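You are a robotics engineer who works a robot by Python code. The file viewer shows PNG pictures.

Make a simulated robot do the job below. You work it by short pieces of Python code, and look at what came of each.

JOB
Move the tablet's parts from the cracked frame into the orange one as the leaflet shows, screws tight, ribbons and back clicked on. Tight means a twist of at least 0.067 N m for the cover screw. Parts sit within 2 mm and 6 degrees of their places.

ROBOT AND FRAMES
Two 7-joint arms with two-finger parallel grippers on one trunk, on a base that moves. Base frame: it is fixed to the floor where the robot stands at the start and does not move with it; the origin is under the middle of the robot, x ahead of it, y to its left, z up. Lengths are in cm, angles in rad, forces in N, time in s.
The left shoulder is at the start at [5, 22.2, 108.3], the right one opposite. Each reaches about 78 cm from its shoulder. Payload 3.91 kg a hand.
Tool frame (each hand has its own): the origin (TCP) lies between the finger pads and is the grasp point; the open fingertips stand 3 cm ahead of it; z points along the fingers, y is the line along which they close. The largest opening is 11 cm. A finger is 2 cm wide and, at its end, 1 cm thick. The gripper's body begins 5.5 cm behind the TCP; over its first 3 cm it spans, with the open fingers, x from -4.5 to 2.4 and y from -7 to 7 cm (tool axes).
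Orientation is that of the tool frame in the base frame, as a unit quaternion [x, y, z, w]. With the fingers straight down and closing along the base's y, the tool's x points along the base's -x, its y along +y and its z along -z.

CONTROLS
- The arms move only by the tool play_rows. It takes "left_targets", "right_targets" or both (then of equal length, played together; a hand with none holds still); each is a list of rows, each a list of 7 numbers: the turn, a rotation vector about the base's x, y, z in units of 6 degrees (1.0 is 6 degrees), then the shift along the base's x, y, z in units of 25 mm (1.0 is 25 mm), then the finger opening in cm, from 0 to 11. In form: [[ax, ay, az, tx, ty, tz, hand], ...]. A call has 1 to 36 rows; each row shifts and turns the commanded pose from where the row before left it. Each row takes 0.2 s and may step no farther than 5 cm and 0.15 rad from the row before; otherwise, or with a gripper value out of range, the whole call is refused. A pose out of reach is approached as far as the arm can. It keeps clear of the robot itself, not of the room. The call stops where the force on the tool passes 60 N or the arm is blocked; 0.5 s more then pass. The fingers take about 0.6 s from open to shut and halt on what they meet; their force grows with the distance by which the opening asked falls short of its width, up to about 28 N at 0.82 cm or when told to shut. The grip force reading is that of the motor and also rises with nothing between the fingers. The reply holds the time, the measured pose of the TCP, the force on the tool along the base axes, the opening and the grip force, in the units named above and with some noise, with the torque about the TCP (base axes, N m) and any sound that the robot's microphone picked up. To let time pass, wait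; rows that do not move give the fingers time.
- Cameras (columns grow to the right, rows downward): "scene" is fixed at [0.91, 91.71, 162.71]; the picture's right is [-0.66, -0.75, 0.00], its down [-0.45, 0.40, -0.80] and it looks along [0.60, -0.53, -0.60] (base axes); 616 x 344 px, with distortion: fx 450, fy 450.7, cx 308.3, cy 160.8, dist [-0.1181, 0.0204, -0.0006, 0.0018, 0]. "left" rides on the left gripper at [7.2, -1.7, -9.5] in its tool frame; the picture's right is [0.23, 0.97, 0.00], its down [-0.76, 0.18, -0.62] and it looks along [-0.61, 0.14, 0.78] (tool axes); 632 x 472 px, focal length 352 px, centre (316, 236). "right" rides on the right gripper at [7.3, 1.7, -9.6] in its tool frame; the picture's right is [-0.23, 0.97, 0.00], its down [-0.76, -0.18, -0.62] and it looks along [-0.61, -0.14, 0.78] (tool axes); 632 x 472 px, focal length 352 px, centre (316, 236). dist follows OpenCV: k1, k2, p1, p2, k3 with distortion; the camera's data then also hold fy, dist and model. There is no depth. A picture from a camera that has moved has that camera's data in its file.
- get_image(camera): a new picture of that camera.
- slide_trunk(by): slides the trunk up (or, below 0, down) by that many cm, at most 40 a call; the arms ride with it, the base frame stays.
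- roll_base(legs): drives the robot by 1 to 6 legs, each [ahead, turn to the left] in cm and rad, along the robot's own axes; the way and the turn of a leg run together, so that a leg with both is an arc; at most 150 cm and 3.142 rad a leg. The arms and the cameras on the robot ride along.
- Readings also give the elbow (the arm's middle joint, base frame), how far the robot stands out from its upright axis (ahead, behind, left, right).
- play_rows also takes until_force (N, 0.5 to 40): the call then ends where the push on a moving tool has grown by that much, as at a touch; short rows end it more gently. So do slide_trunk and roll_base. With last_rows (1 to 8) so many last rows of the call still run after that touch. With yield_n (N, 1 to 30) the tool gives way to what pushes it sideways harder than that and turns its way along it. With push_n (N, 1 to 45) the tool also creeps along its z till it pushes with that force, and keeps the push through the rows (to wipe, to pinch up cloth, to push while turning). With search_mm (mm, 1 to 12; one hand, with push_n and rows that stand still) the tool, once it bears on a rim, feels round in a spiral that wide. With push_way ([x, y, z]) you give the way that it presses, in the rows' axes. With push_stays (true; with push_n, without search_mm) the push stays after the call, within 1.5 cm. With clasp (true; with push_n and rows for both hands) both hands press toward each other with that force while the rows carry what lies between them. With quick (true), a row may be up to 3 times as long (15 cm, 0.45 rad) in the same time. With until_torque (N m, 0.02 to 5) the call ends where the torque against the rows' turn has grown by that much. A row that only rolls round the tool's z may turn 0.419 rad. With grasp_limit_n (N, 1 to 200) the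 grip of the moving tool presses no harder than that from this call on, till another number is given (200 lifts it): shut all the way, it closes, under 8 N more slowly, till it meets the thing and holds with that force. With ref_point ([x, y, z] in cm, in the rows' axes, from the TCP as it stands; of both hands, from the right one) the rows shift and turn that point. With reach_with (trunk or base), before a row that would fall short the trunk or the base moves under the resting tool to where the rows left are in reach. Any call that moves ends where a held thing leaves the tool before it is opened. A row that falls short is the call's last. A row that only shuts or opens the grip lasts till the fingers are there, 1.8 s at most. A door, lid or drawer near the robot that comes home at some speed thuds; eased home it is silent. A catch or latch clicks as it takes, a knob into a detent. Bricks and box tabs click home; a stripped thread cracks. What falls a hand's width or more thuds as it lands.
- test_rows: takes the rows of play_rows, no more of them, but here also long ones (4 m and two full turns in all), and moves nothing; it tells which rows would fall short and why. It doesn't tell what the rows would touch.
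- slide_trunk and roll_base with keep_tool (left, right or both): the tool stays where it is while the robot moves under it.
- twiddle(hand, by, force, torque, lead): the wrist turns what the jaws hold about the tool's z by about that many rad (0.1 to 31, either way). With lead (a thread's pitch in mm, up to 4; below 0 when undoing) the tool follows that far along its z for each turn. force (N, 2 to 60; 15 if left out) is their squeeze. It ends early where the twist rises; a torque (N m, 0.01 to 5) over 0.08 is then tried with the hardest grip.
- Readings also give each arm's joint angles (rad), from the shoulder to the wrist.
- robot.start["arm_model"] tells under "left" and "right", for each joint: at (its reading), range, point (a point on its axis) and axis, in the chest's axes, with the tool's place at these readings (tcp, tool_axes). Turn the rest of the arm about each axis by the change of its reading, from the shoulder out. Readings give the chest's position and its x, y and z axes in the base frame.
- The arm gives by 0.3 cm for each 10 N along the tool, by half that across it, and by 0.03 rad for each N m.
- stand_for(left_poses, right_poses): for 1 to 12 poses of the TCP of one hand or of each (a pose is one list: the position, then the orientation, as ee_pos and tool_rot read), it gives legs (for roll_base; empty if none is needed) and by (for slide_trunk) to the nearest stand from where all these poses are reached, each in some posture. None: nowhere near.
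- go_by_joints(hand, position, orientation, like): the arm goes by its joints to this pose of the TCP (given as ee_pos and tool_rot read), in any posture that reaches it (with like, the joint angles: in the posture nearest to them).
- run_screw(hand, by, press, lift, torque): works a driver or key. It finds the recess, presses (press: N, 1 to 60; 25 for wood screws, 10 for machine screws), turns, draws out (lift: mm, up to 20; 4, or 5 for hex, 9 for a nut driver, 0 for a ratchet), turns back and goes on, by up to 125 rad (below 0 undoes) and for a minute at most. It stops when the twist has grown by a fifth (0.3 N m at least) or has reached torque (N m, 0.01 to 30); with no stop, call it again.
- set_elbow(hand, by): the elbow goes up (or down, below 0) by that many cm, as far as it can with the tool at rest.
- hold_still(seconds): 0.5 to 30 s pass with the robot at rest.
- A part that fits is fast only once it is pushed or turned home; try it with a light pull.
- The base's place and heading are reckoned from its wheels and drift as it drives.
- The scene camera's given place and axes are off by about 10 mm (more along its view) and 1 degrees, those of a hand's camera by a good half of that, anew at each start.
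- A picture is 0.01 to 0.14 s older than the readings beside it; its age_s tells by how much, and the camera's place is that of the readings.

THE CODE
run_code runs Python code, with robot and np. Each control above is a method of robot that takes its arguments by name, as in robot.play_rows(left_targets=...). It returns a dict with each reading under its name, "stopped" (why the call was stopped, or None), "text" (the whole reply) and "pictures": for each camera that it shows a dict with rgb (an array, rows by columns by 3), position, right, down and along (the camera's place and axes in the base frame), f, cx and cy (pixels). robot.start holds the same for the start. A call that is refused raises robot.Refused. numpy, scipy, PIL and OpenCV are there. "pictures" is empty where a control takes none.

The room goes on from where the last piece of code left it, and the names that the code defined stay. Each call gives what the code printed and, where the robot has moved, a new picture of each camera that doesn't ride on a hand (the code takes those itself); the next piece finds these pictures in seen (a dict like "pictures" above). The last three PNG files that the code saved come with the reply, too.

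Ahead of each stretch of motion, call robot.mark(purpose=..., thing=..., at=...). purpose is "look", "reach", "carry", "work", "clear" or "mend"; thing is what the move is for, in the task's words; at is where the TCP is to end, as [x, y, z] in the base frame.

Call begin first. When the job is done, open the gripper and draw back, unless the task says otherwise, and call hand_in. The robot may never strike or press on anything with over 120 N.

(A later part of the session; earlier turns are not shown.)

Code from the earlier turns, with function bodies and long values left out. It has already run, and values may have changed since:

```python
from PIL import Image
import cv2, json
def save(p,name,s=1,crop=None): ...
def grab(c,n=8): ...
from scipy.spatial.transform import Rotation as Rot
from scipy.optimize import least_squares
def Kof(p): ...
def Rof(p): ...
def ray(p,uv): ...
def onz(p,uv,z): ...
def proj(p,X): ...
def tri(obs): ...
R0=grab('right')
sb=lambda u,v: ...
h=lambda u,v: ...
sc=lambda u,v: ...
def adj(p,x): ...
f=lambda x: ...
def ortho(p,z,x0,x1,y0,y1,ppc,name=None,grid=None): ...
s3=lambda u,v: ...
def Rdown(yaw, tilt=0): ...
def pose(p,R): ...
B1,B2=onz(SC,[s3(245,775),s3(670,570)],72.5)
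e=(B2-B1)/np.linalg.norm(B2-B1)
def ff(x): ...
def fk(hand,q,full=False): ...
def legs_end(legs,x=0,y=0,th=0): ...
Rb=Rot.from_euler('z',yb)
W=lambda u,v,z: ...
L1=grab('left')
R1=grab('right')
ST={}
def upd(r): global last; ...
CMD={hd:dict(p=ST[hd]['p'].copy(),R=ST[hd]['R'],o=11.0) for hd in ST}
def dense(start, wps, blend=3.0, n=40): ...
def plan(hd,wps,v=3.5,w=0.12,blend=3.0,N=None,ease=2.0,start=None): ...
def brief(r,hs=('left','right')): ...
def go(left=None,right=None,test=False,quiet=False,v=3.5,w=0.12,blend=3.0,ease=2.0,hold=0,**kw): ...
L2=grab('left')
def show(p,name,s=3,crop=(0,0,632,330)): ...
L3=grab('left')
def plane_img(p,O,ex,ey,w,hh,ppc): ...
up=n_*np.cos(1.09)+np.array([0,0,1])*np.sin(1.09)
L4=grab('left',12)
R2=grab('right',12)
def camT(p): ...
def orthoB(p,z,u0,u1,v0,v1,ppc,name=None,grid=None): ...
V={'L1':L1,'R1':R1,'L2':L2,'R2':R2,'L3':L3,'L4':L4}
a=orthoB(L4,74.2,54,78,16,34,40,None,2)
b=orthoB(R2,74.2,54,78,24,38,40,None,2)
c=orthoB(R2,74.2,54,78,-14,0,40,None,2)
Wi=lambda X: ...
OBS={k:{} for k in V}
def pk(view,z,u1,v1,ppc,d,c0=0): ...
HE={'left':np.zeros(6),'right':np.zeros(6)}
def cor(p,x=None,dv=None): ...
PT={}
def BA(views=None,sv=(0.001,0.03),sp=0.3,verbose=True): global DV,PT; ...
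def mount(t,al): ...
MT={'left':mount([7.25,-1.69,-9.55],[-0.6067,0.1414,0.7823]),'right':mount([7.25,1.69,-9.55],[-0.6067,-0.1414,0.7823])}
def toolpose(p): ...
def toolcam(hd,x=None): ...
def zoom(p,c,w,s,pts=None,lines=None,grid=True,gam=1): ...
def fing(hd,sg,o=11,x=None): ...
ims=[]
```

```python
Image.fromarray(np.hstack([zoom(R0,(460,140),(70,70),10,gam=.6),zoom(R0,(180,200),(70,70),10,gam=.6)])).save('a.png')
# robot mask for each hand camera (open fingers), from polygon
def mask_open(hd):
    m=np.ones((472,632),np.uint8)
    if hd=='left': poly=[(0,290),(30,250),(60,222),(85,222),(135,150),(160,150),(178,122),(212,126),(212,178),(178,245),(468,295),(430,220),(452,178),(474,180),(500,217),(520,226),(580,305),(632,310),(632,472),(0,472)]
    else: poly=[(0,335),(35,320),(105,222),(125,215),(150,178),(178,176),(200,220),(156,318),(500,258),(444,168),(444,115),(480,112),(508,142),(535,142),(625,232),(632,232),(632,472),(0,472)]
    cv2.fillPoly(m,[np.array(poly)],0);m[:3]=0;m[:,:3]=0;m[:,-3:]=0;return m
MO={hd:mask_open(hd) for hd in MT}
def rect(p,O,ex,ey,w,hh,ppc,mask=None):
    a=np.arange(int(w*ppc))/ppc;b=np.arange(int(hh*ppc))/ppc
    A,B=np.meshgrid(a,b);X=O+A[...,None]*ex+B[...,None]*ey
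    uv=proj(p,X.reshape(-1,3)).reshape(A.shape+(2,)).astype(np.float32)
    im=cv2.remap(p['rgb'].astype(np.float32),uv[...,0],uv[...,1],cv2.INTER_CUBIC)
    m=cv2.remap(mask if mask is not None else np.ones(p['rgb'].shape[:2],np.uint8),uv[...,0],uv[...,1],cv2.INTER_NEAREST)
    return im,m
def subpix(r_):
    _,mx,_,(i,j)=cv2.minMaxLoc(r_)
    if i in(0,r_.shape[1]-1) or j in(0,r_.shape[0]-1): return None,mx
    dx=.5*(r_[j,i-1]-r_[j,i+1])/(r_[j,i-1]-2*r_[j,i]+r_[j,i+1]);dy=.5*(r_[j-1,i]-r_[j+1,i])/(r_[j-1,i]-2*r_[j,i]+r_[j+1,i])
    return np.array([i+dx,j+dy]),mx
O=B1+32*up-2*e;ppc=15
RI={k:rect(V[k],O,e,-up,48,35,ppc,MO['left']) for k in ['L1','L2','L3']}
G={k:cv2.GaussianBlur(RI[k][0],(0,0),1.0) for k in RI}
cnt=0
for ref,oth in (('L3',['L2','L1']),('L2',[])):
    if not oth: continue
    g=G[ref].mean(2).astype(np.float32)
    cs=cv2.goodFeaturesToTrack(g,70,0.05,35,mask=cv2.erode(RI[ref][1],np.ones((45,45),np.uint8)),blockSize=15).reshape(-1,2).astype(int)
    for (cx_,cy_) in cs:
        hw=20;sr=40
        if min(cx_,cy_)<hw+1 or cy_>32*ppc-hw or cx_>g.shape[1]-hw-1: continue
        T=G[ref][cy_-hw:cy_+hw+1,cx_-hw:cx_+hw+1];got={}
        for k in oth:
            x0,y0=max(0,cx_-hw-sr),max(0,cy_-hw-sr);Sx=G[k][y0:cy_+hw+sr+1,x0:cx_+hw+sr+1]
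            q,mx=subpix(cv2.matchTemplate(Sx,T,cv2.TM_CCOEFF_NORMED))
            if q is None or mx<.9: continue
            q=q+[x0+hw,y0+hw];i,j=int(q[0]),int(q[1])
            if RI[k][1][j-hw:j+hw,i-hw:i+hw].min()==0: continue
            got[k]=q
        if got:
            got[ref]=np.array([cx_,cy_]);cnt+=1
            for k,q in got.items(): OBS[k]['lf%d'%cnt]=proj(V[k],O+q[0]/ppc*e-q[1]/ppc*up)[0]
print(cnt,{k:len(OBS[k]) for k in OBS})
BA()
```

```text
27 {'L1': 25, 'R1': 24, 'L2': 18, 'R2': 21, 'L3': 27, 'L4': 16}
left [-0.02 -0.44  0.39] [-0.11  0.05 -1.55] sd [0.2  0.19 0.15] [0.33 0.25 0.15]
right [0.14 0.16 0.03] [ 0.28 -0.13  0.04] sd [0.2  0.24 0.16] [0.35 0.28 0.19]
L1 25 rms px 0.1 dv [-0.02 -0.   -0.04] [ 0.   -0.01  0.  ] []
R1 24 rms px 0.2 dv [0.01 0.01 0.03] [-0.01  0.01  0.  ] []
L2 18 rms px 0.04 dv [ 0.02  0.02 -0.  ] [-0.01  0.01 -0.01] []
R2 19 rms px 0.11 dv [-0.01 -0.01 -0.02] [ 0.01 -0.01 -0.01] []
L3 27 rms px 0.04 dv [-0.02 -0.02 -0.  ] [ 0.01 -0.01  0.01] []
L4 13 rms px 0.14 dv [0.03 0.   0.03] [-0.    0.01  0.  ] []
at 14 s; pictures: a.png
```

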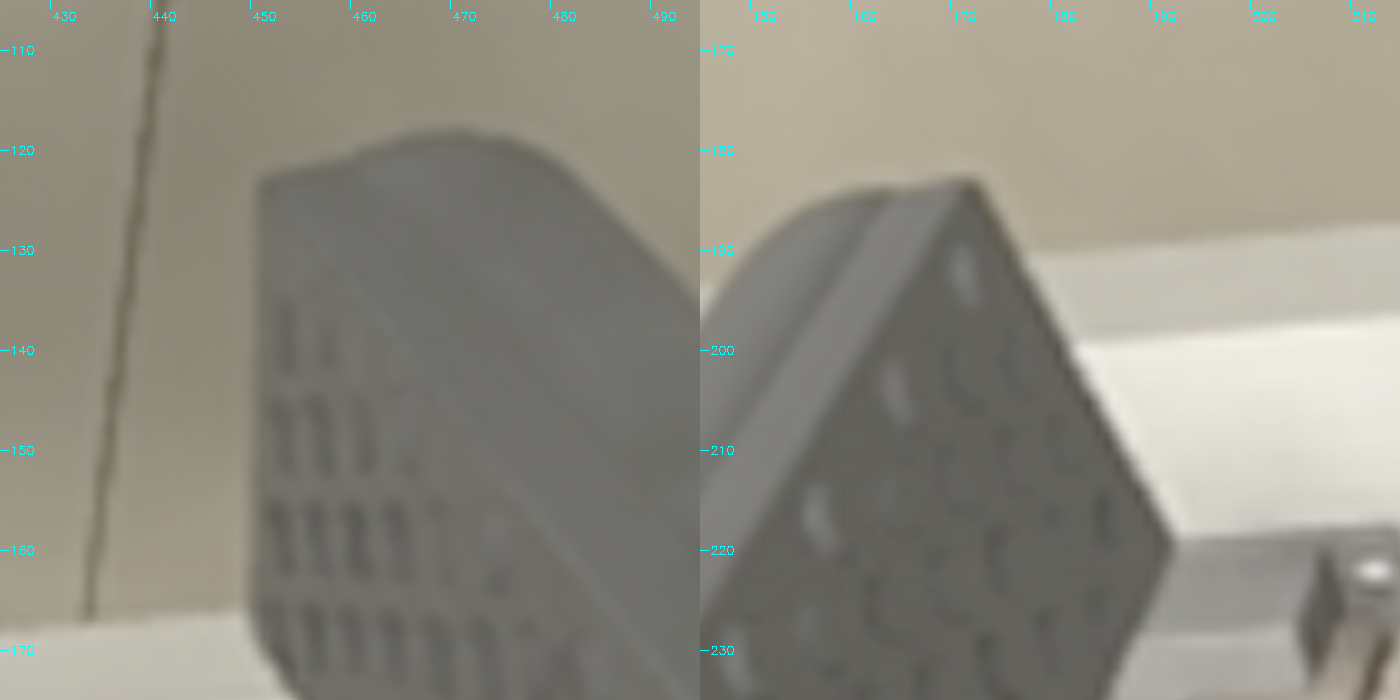

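```python
FO={'left':[((1,-1,11),(206,132.3)),((-1,-1,11),(204.3,173)),((1,1,11),(456.8,184.8)),((-1,1,11),(438.3,220.2))],
    'right':[((1,-1,11),(172.3,182.2)),((-1,-1,11),(192.5,219.5)),((1,1,11),(450.8,122.8)),((-1,1,11),(449.9,167.3))]}
FG=np.array([1.0,3.0,0.0])
def fpts(hd,g): return np.array([[a*g[0],b*(o/2+g[2]),g[1]] for (a,b,o),_ in FO[hd]])
from scipy.sparse import lil_matrix
def BA(views=None,sv=(0.0005,0.015),sp=0.2,verbose=True,fin=True):
    global PT,DV,FG
    views=views or [k for k in V if OBS.get(k)]
    names=sorted({n for k in views for n in OBS[k] if sum(n in OBS[j] for j in views)>=2})
    X0=np.array([tri([(cor(V[k]),OBS[k][n]) for k in views if n in OBS[k]])[0] for n in names])
    idx={k:[i for i,n in enumerate(names) if n in OBS[k]] for k in views}
    uvs={k:np.array([OBS[k][names[i]] for i in idx[k]]).reshape(-1,2) for k in views}
    nv=len(views)
    def fres(x): return np.concatenate([(proj(toolcam(hd,x[6*j:6*j+6]),fpts(hd,x[12:15]))-np.array([u for _,u in FO[hd]])).ravel() for j,hd in enumerate(['left','right'])])
    def f(x):
        he={'left':x[:6],'right':x[6:12]};dv=x[15:15+6*nv].reshape(-1,6);X=x[15+6*nv:].reshape(-1,3)
        res=[((proj(cor(V[k],he[V[k]['hand']],dv[j]),X[idx[k]])-uvs[k])/sp).ravel() for j,k in enumerate(views)]
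        return np.r_[np.concatenate(res),fres(x)/(0.5 if fin else 500),(x[12:15]-[1,3,0])/[.1,.15,.05],x[0:3]/.01,x[3:6]/1,x[6:9]/.01,x[9:12]/1,(dv[:,:3]/sv[0]).ravel(),(dv[:,3:]/sv[1]).ravel()]
    s=least_squares(f,np.r_[HE['left'],HE['right'],FG,np.zeros(6*nv),X0.ravel()],loss='soft_l1',x_scale='jac')
    x=s.x;HE['left']=x[:6];HE['right']=x[6:12];FG=x[12:15];DV=dict(zip(views,x[15:15+6*nv].reshape(-1,6)))
    PT=dict(zip(names,x[15+6*nv:].reshape(-1,3)))
    cov=np.linalg.inv(s.jac.T@s.jac);sd=np.sqrt(np.diag(cov))
    if verbose:
        for j,hd in enumerate(HE): print(hd,np.degrees(HE[hd][:3]),HE[hd][3:],'sd',np.degrees(sd[6*j:6*j+3]),sd[6*j+3:6*j+6])
        print('finger',FG,sd[12:15],fres(x))
        for k in views:
            e_=proj(cor(V[k],None,DV[k]),np.array([PT[names[i]] for i in idx[k]]))-uvs[k]
            print(k,len(e_),'rms px',np.sqrt((e_**2).mean()).round(2),'dv',np.degrees(DV[k][:3]),DV[k][3:],[(names[i],d.round(1).tolist()) for i,d in zip(idx[k],e_) if abs(d).max()>0.8])
BA()
for n in PT:
    if not n.startswith('lf'): print(n,Wi(PT[n]))
```

```text
left [-0.07 -0.21  0.36] [-0.68  0.54 -1.5 ] sd [0.13 0.09 0.08] [0.03 0.08 0.08]
right [ 0.05 -0.05 -0.04] [0.29 0.49 0.04] sd [0.11 0.12 0.08] [0.04 0.07 0.1 ]
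finger [0.97 3.03 0.14] [0.01 0.12 0.05] [-0.03  0.45  0.38  0.34 -0.53 -0.01 -0.18 -1.99 -0.3   0.25 -0.07 -0.27 -0.04 -0.81  0.63  0.6 ]
L1 25 rms px 0.1 dv [ 0.    0.02 -0.03] [-0.01 -0.01  0.  ] []
R1 24 rms px 0.24 dv [0.01 0.01 0.05] [-0.    0.01 -0.  ] [('hFL', [-0.3, -0.8])]
L2 18 rms px 0.04 dv [ 0.02  0.03 -0.  ] [-0.01  0.   -0.02] []
R2 19 rms px 0.09 dv [-0.02 -0.01 -0.06] [ 0.01 -0.02 -0.  ] []
L3 27 rms px 0.05 dv [-0.06 -0.03 -0.01] [ 0.01 -0.01  0.01] []
L4 13 rms px 0.14 dv [ 0.03 -0.01  0.03] [0.   0.06 0.01] []
barFL [69.95 43.47 78.89]
barFR [69.9  36.52 78.92]
blue [64.81 50.2  78.05]
cFL [73.38 52.33 77.01]
cFR [73.16 27.64 77.04]
gold [70.24 47.56 78.33]
hFL [71.32 45.98 78.54]
hFR [71.27 34.04 78.47]
hNL [67.08 46.02 78.47]
hNR [66.97 34.09 78.52]
liL [63.9  43.83 77.98]
mot [62.65 30.45 78.21]
nFL [73.14 24.49 77.03]
nFR [73.03 -0.25 76.98]
pFLc [70.04 21.92 77.44]
pFRc [69.85  2.44 77.56]
pGo [69.96 19.69 77.56]
pMot [62.45  2.54 77.48]
pWh [69.86  4.64 77.56]
postFL [70.95 18.14 78.64]
postFR [70.88  6.29 78.58]
postNL [66.76 18.17 78.61]
postNR [66.68  6.29 78.54]
red [65.92 30.4  78.17]
sFL [70.3  49.77 78.12]
sFR [70.11 30.26 78.24]
sc1 [67.1  -4.78 77.92]
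sc2 [64.11 -4.75 77.92]
sc3 [61.12 -4.73 77.93]
white [70.12 32.45 78.27]
at 14 s; pictures: none, as the robot has not moved
```

```python
C=lambda k:cor(V[k],None,DV.get(k))
yb=-0.122-0.0075;Rb=Rot.from_euler('z',yb)
for n in ['cFL','cFR','nFL','nFR','postFL','postFR','postNL','postNR','hFL','hFR','hNL','hNR']: print(n,Wi(PT[n]))
orthoB(C('R2'),77.55,56,75,-1,26,68,'a.png',1);orthoB(C('L4'),78.15,56,75,27,54,68,'b.png',1);
```

```text
cFL [72.99 52.88 77.01]
cFR [72.95 28.19 77.04]
nFL [72.95 25.03 77.03]
nFR [73.03  0.29 76.98]
postFL [70.82 18.68 78.64]
postFR [70.84  6.82 78.58]
postNL [66.62 18.67 78.61]
postNR [66.63  6.79 78.54]
hFL [70.98 46.52 78.54]
hFR [71.01 34.57 78.47]
hNL [66.74 46.52 78.47]
hNR [66.71 34.59 78.52]
at 14 s; pictures: a.png, b.png
```

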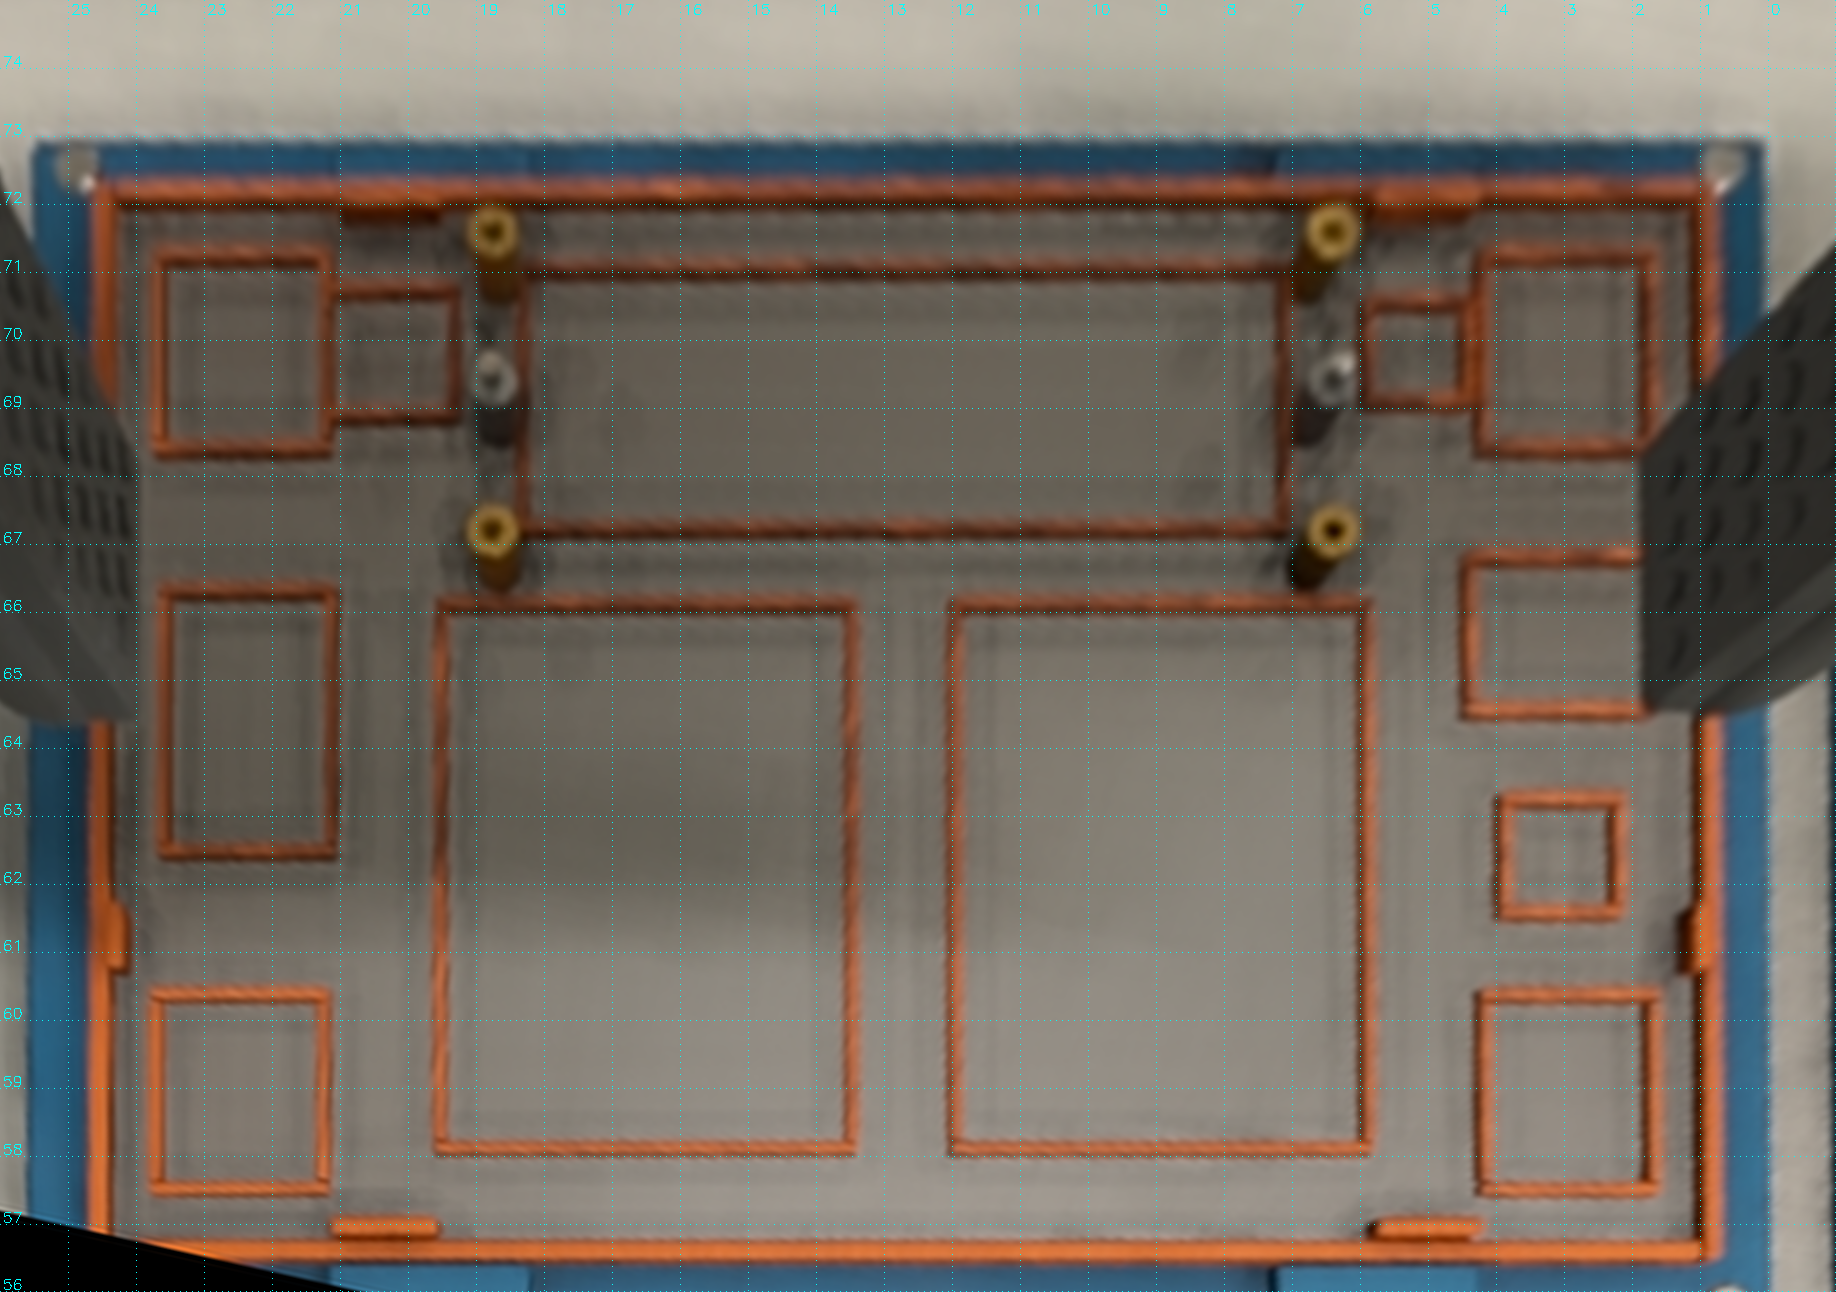

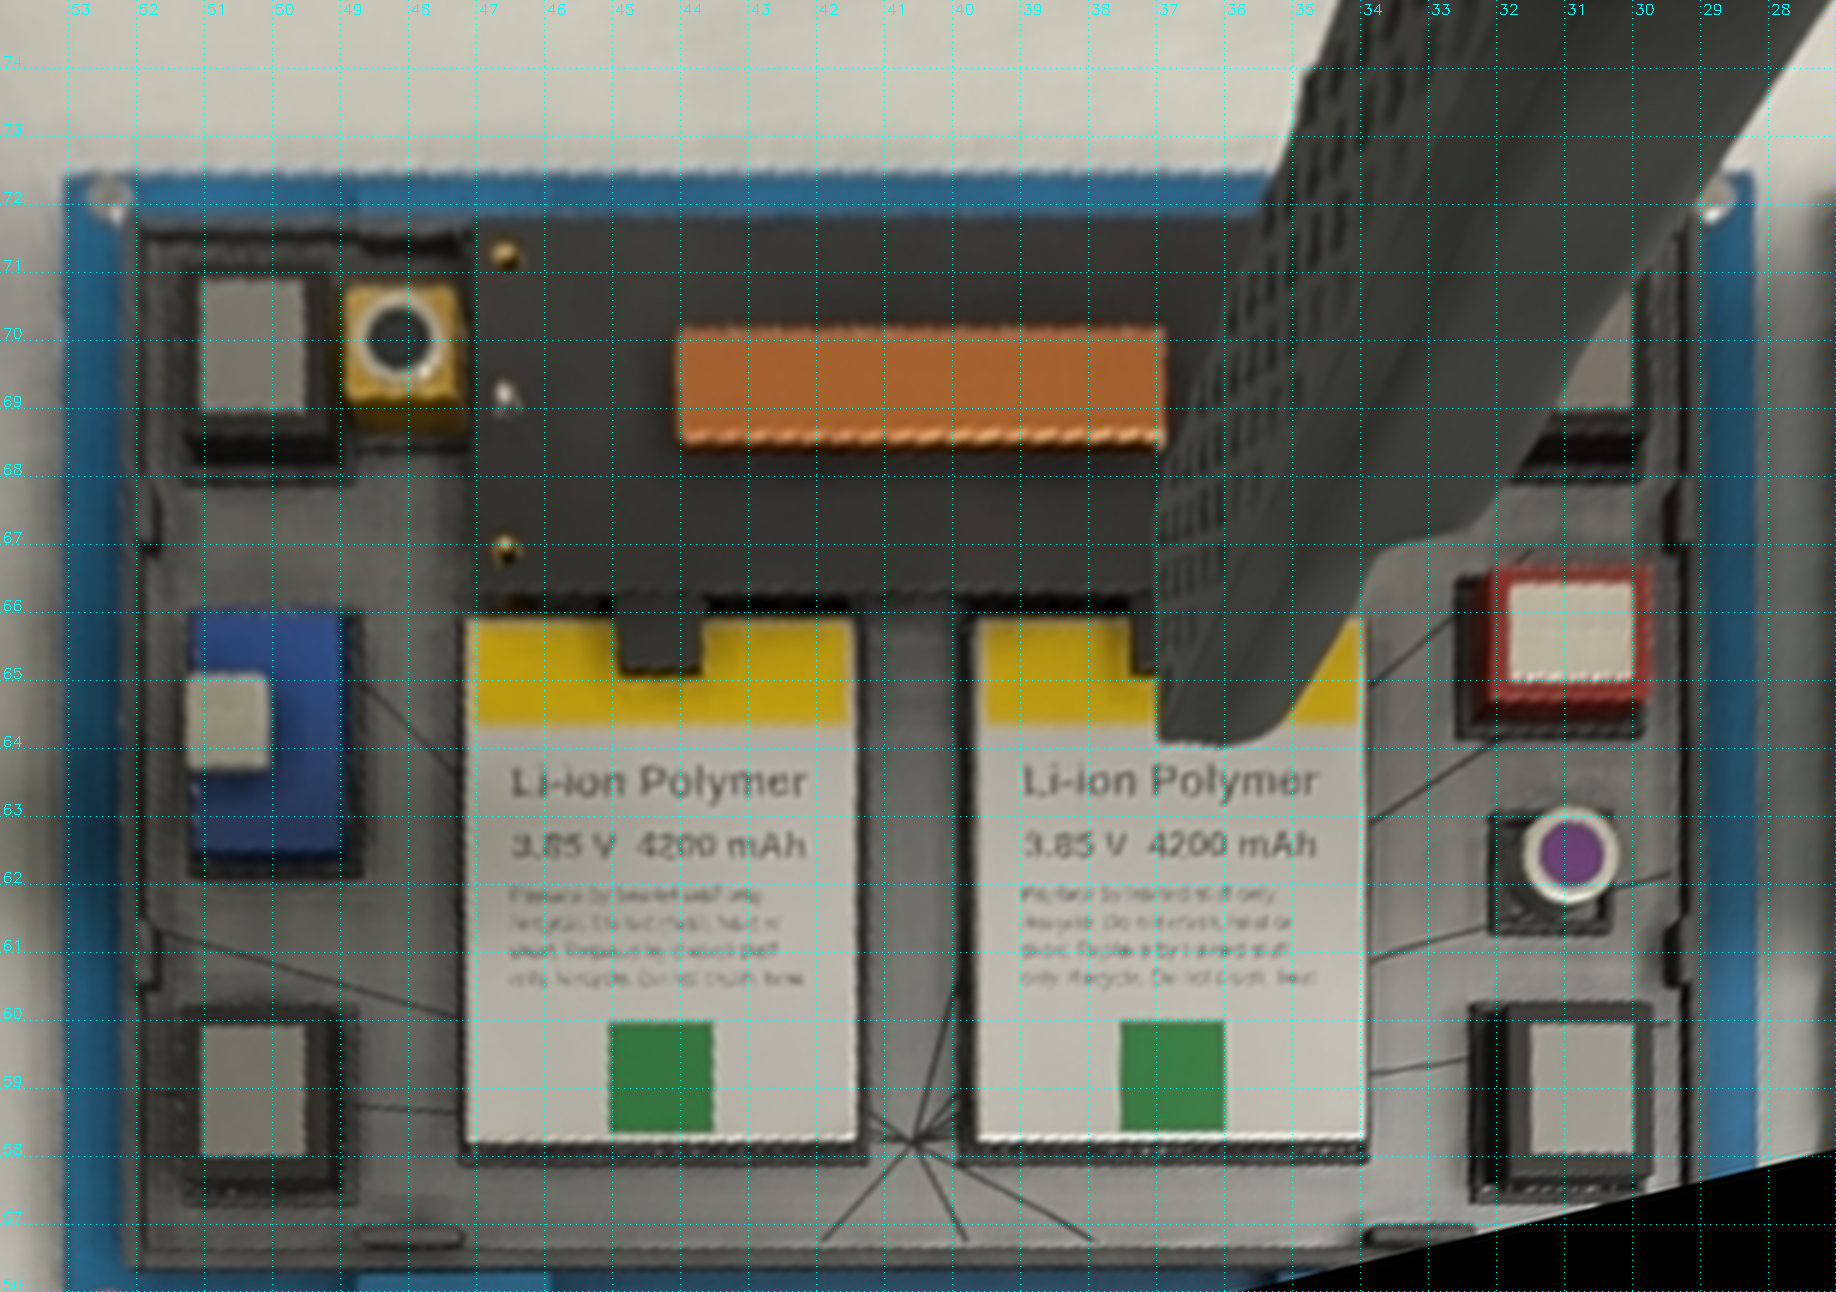

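```python
RY=Rdown(yb-np.pi/2)
LOG=[]
def snap(hd,name=None,n=8,quiet=False):
    p=grab(hd,n);p['hand']=hd;p['open']=ST[hd]['o']
    tp,tR=toolpose(p);p['tp']=tp;p['tR']=tR
    LOG.append((hd,CMD[hd]['p'].copy(),CMD[hd]['R'],ST[hd]['p'].copy(),ST[hd]['R'],tp,tR,ST[hd]['q'].copy()))
    if not quiet: print(hd,'pic pose',Wi(tp),'pic-cmd',Wi(tp-CMD[hd]['p']),np.degrees(Wi((tR*CMD[hd]['R'].inv()).as_rotvec())),'read-pic',Wi(ST[hd]['p']-tp),np.degrees(Wi((ST[hd]['R']*tR.inv()).as_rotvec())))
    if name: V[name]=p;OBS.setdefault(name,{})
    return p
Lw=[(W(61,61,89),RY,3.6)]
Rw=[(W(66,32,90),Rdown(yb-1.1),7),(W(68.85,40.55,84.6),RY,7)]
go(left=Lw,right=Rw,test=True);
```

```text
16 rows; every row is in reach
at 14 s; pictures: scene
```

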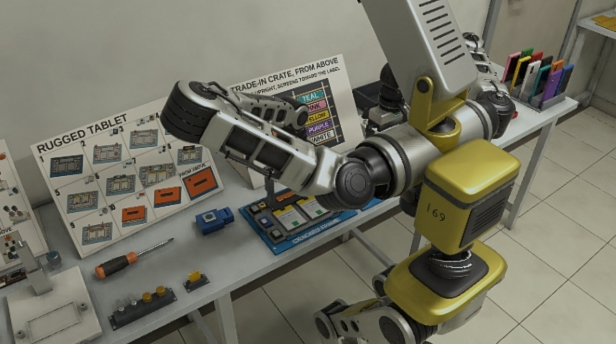

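```python
robot.mark(purpose='reach',thing='cover',at=W(68.85,40.55,81.3).tolist())
go(left=Lw,right=Rw)
snap('left','L5');snap('right','R5')
show(V['L5'],'left.png');show(V['R5'],'right.png')
```

```text
left p [68.4  52.66 89.15] err [0.03 0.05 0.15] rot(deg) [ 0.09  0.08 -0.12] F [0.7, 0.2, -0.1] T [0.0, 0.0, -0.04] open 3.66 gf 0.0
right p [73.45 31.37 84.51] err [-0.06  0.05 -0.09] rot(deg) [-0.16  0.01  0.13] F [-0.4, -0.2, -1.0] T [-0.01, 0.0, -0.02] open 7.0 gf 0.1
  t 17.7 stopped: None ["left joints allow a turn about the tool's z of: [2.094, -3.84]", "right joints allow a turn about the tool's z of: [2.967, -2.967]"]
left pic pose [61.03 61.05 89.05] pic-cmd [0.03 0.05 0.05] [ 0.18 -0.04 -0.23] read-pic [-0.   0.   0.1] [-0.1   0.12  0.1 ]
right pic pose [68.89 40.61 84.64] pic-cmd [0.04 0.06 0.04] [-0.2  -0.05  0.06] read-pic [-0.11 -0.02 -0.13] [0.04 0.04 0.07]
at 18 s; pictures: scene, left.png, right.png
```

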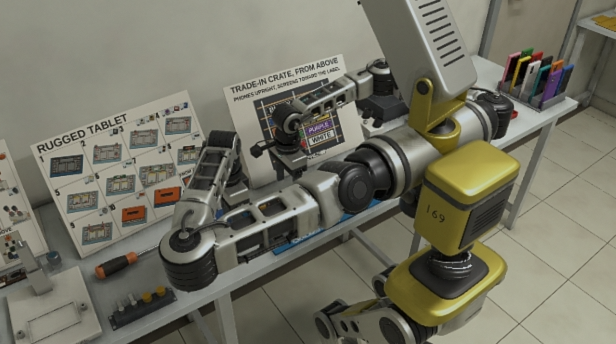

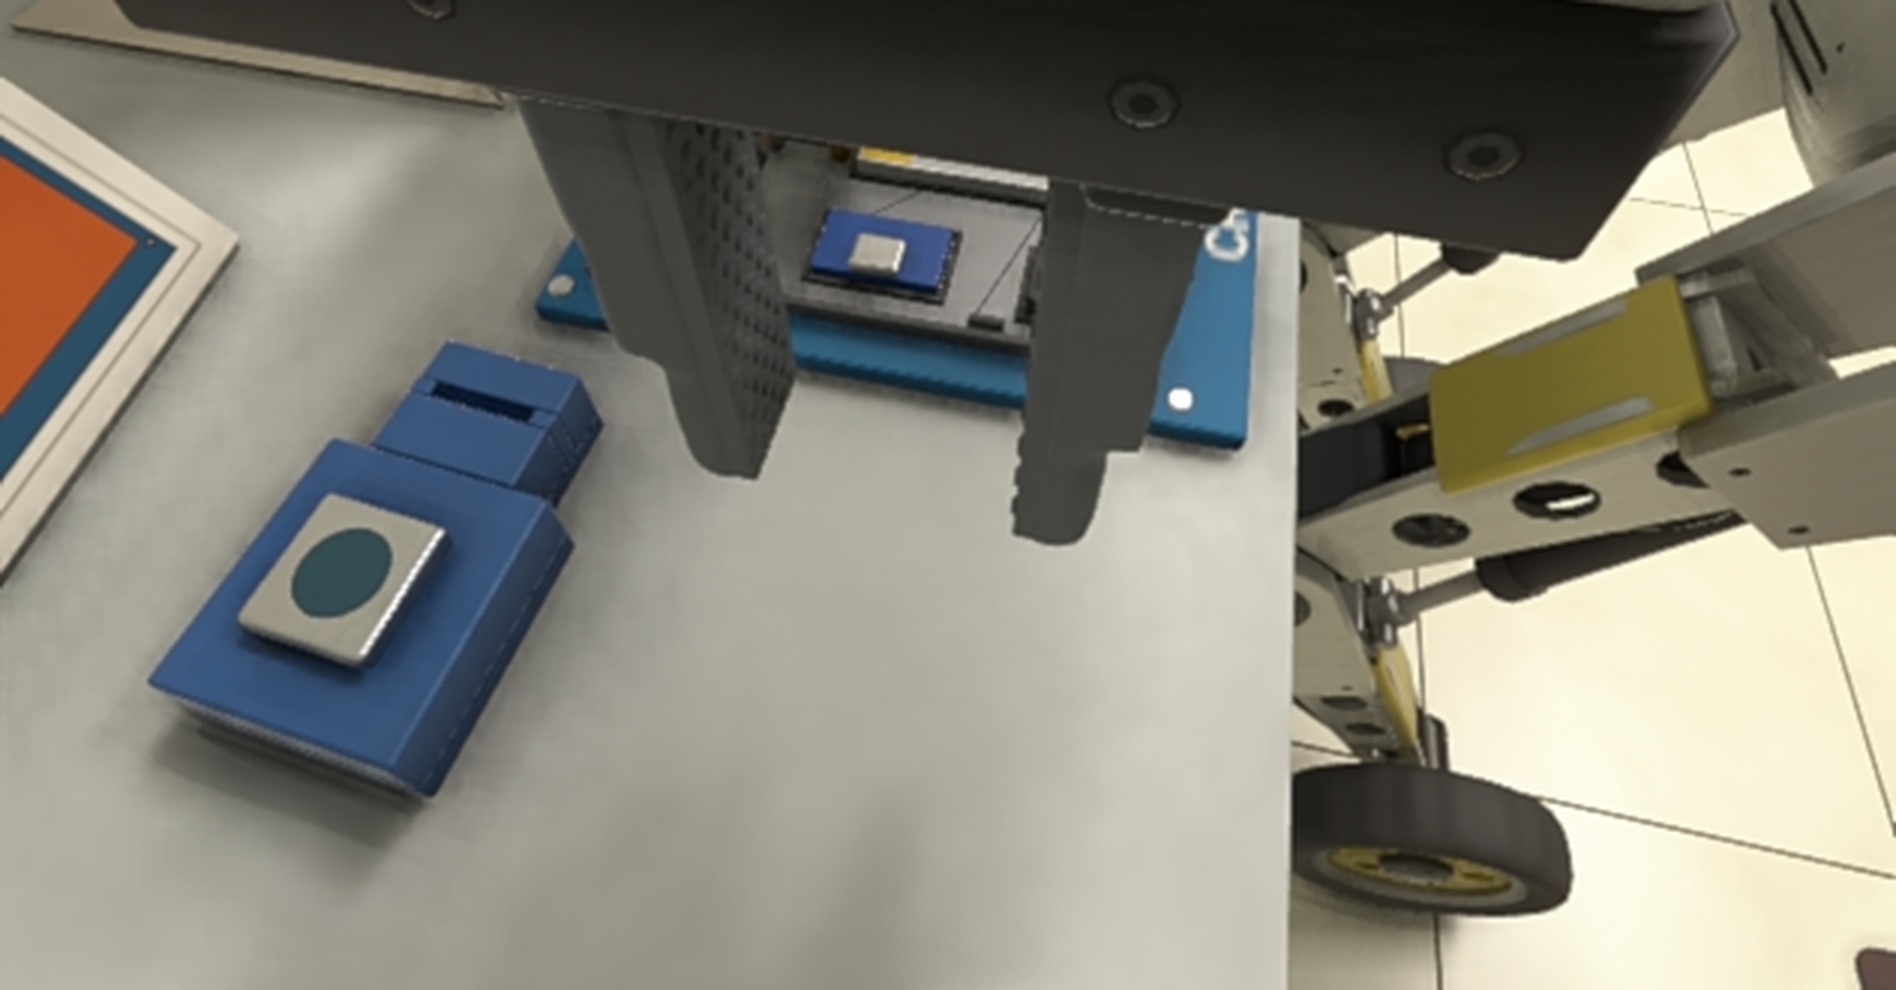

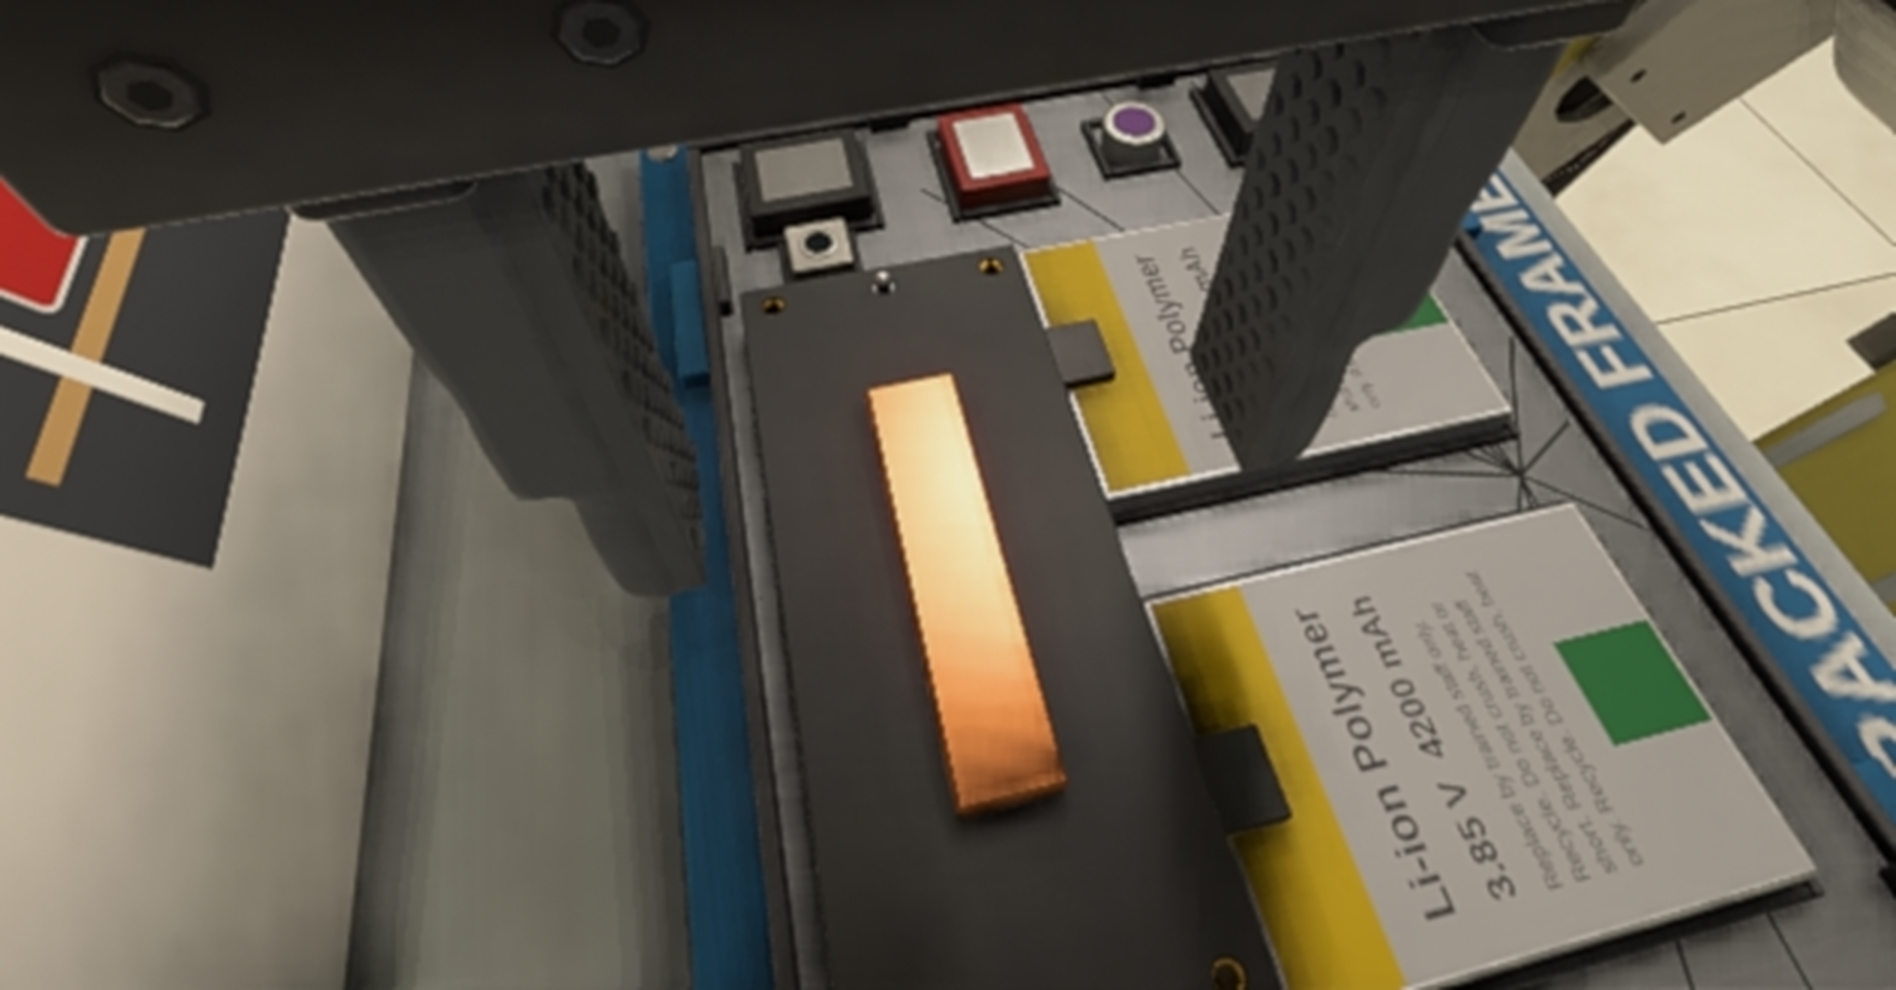

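```python
orthoB(C('R5'),78.65,56,75,27,50,70,'a.png',1);orthoB(C('L5'),77.0,51,80,46,68,45,'b.png',1);
Image.fromarray(np.hstack([zoom(V['L5'],(335,175),(170,110),6,lines=fing('left',1,3.6)+fing('left',-1,3.6),gam=.6),zoom(V['R5'],(315,180),(240,130),5,lines=fing('right',1,7)+fing('right',-1,7),gam=.6)[:660].repeat(1,0)[:650]]) if False else np.vstack([zoom(V['L5'],(335,175),(240,110),7,lines=fing('left',1,3.6)+fing('left',-1,3.6),gam=.6),zoom(V['R5'],(315,175),(240,110),7,lines=fing('right',1,7)+fing('right',-1,7),gam=.6)])).save('c.png')
```

```text
at 18 s; pictures: a.png, b.png, c.png
```

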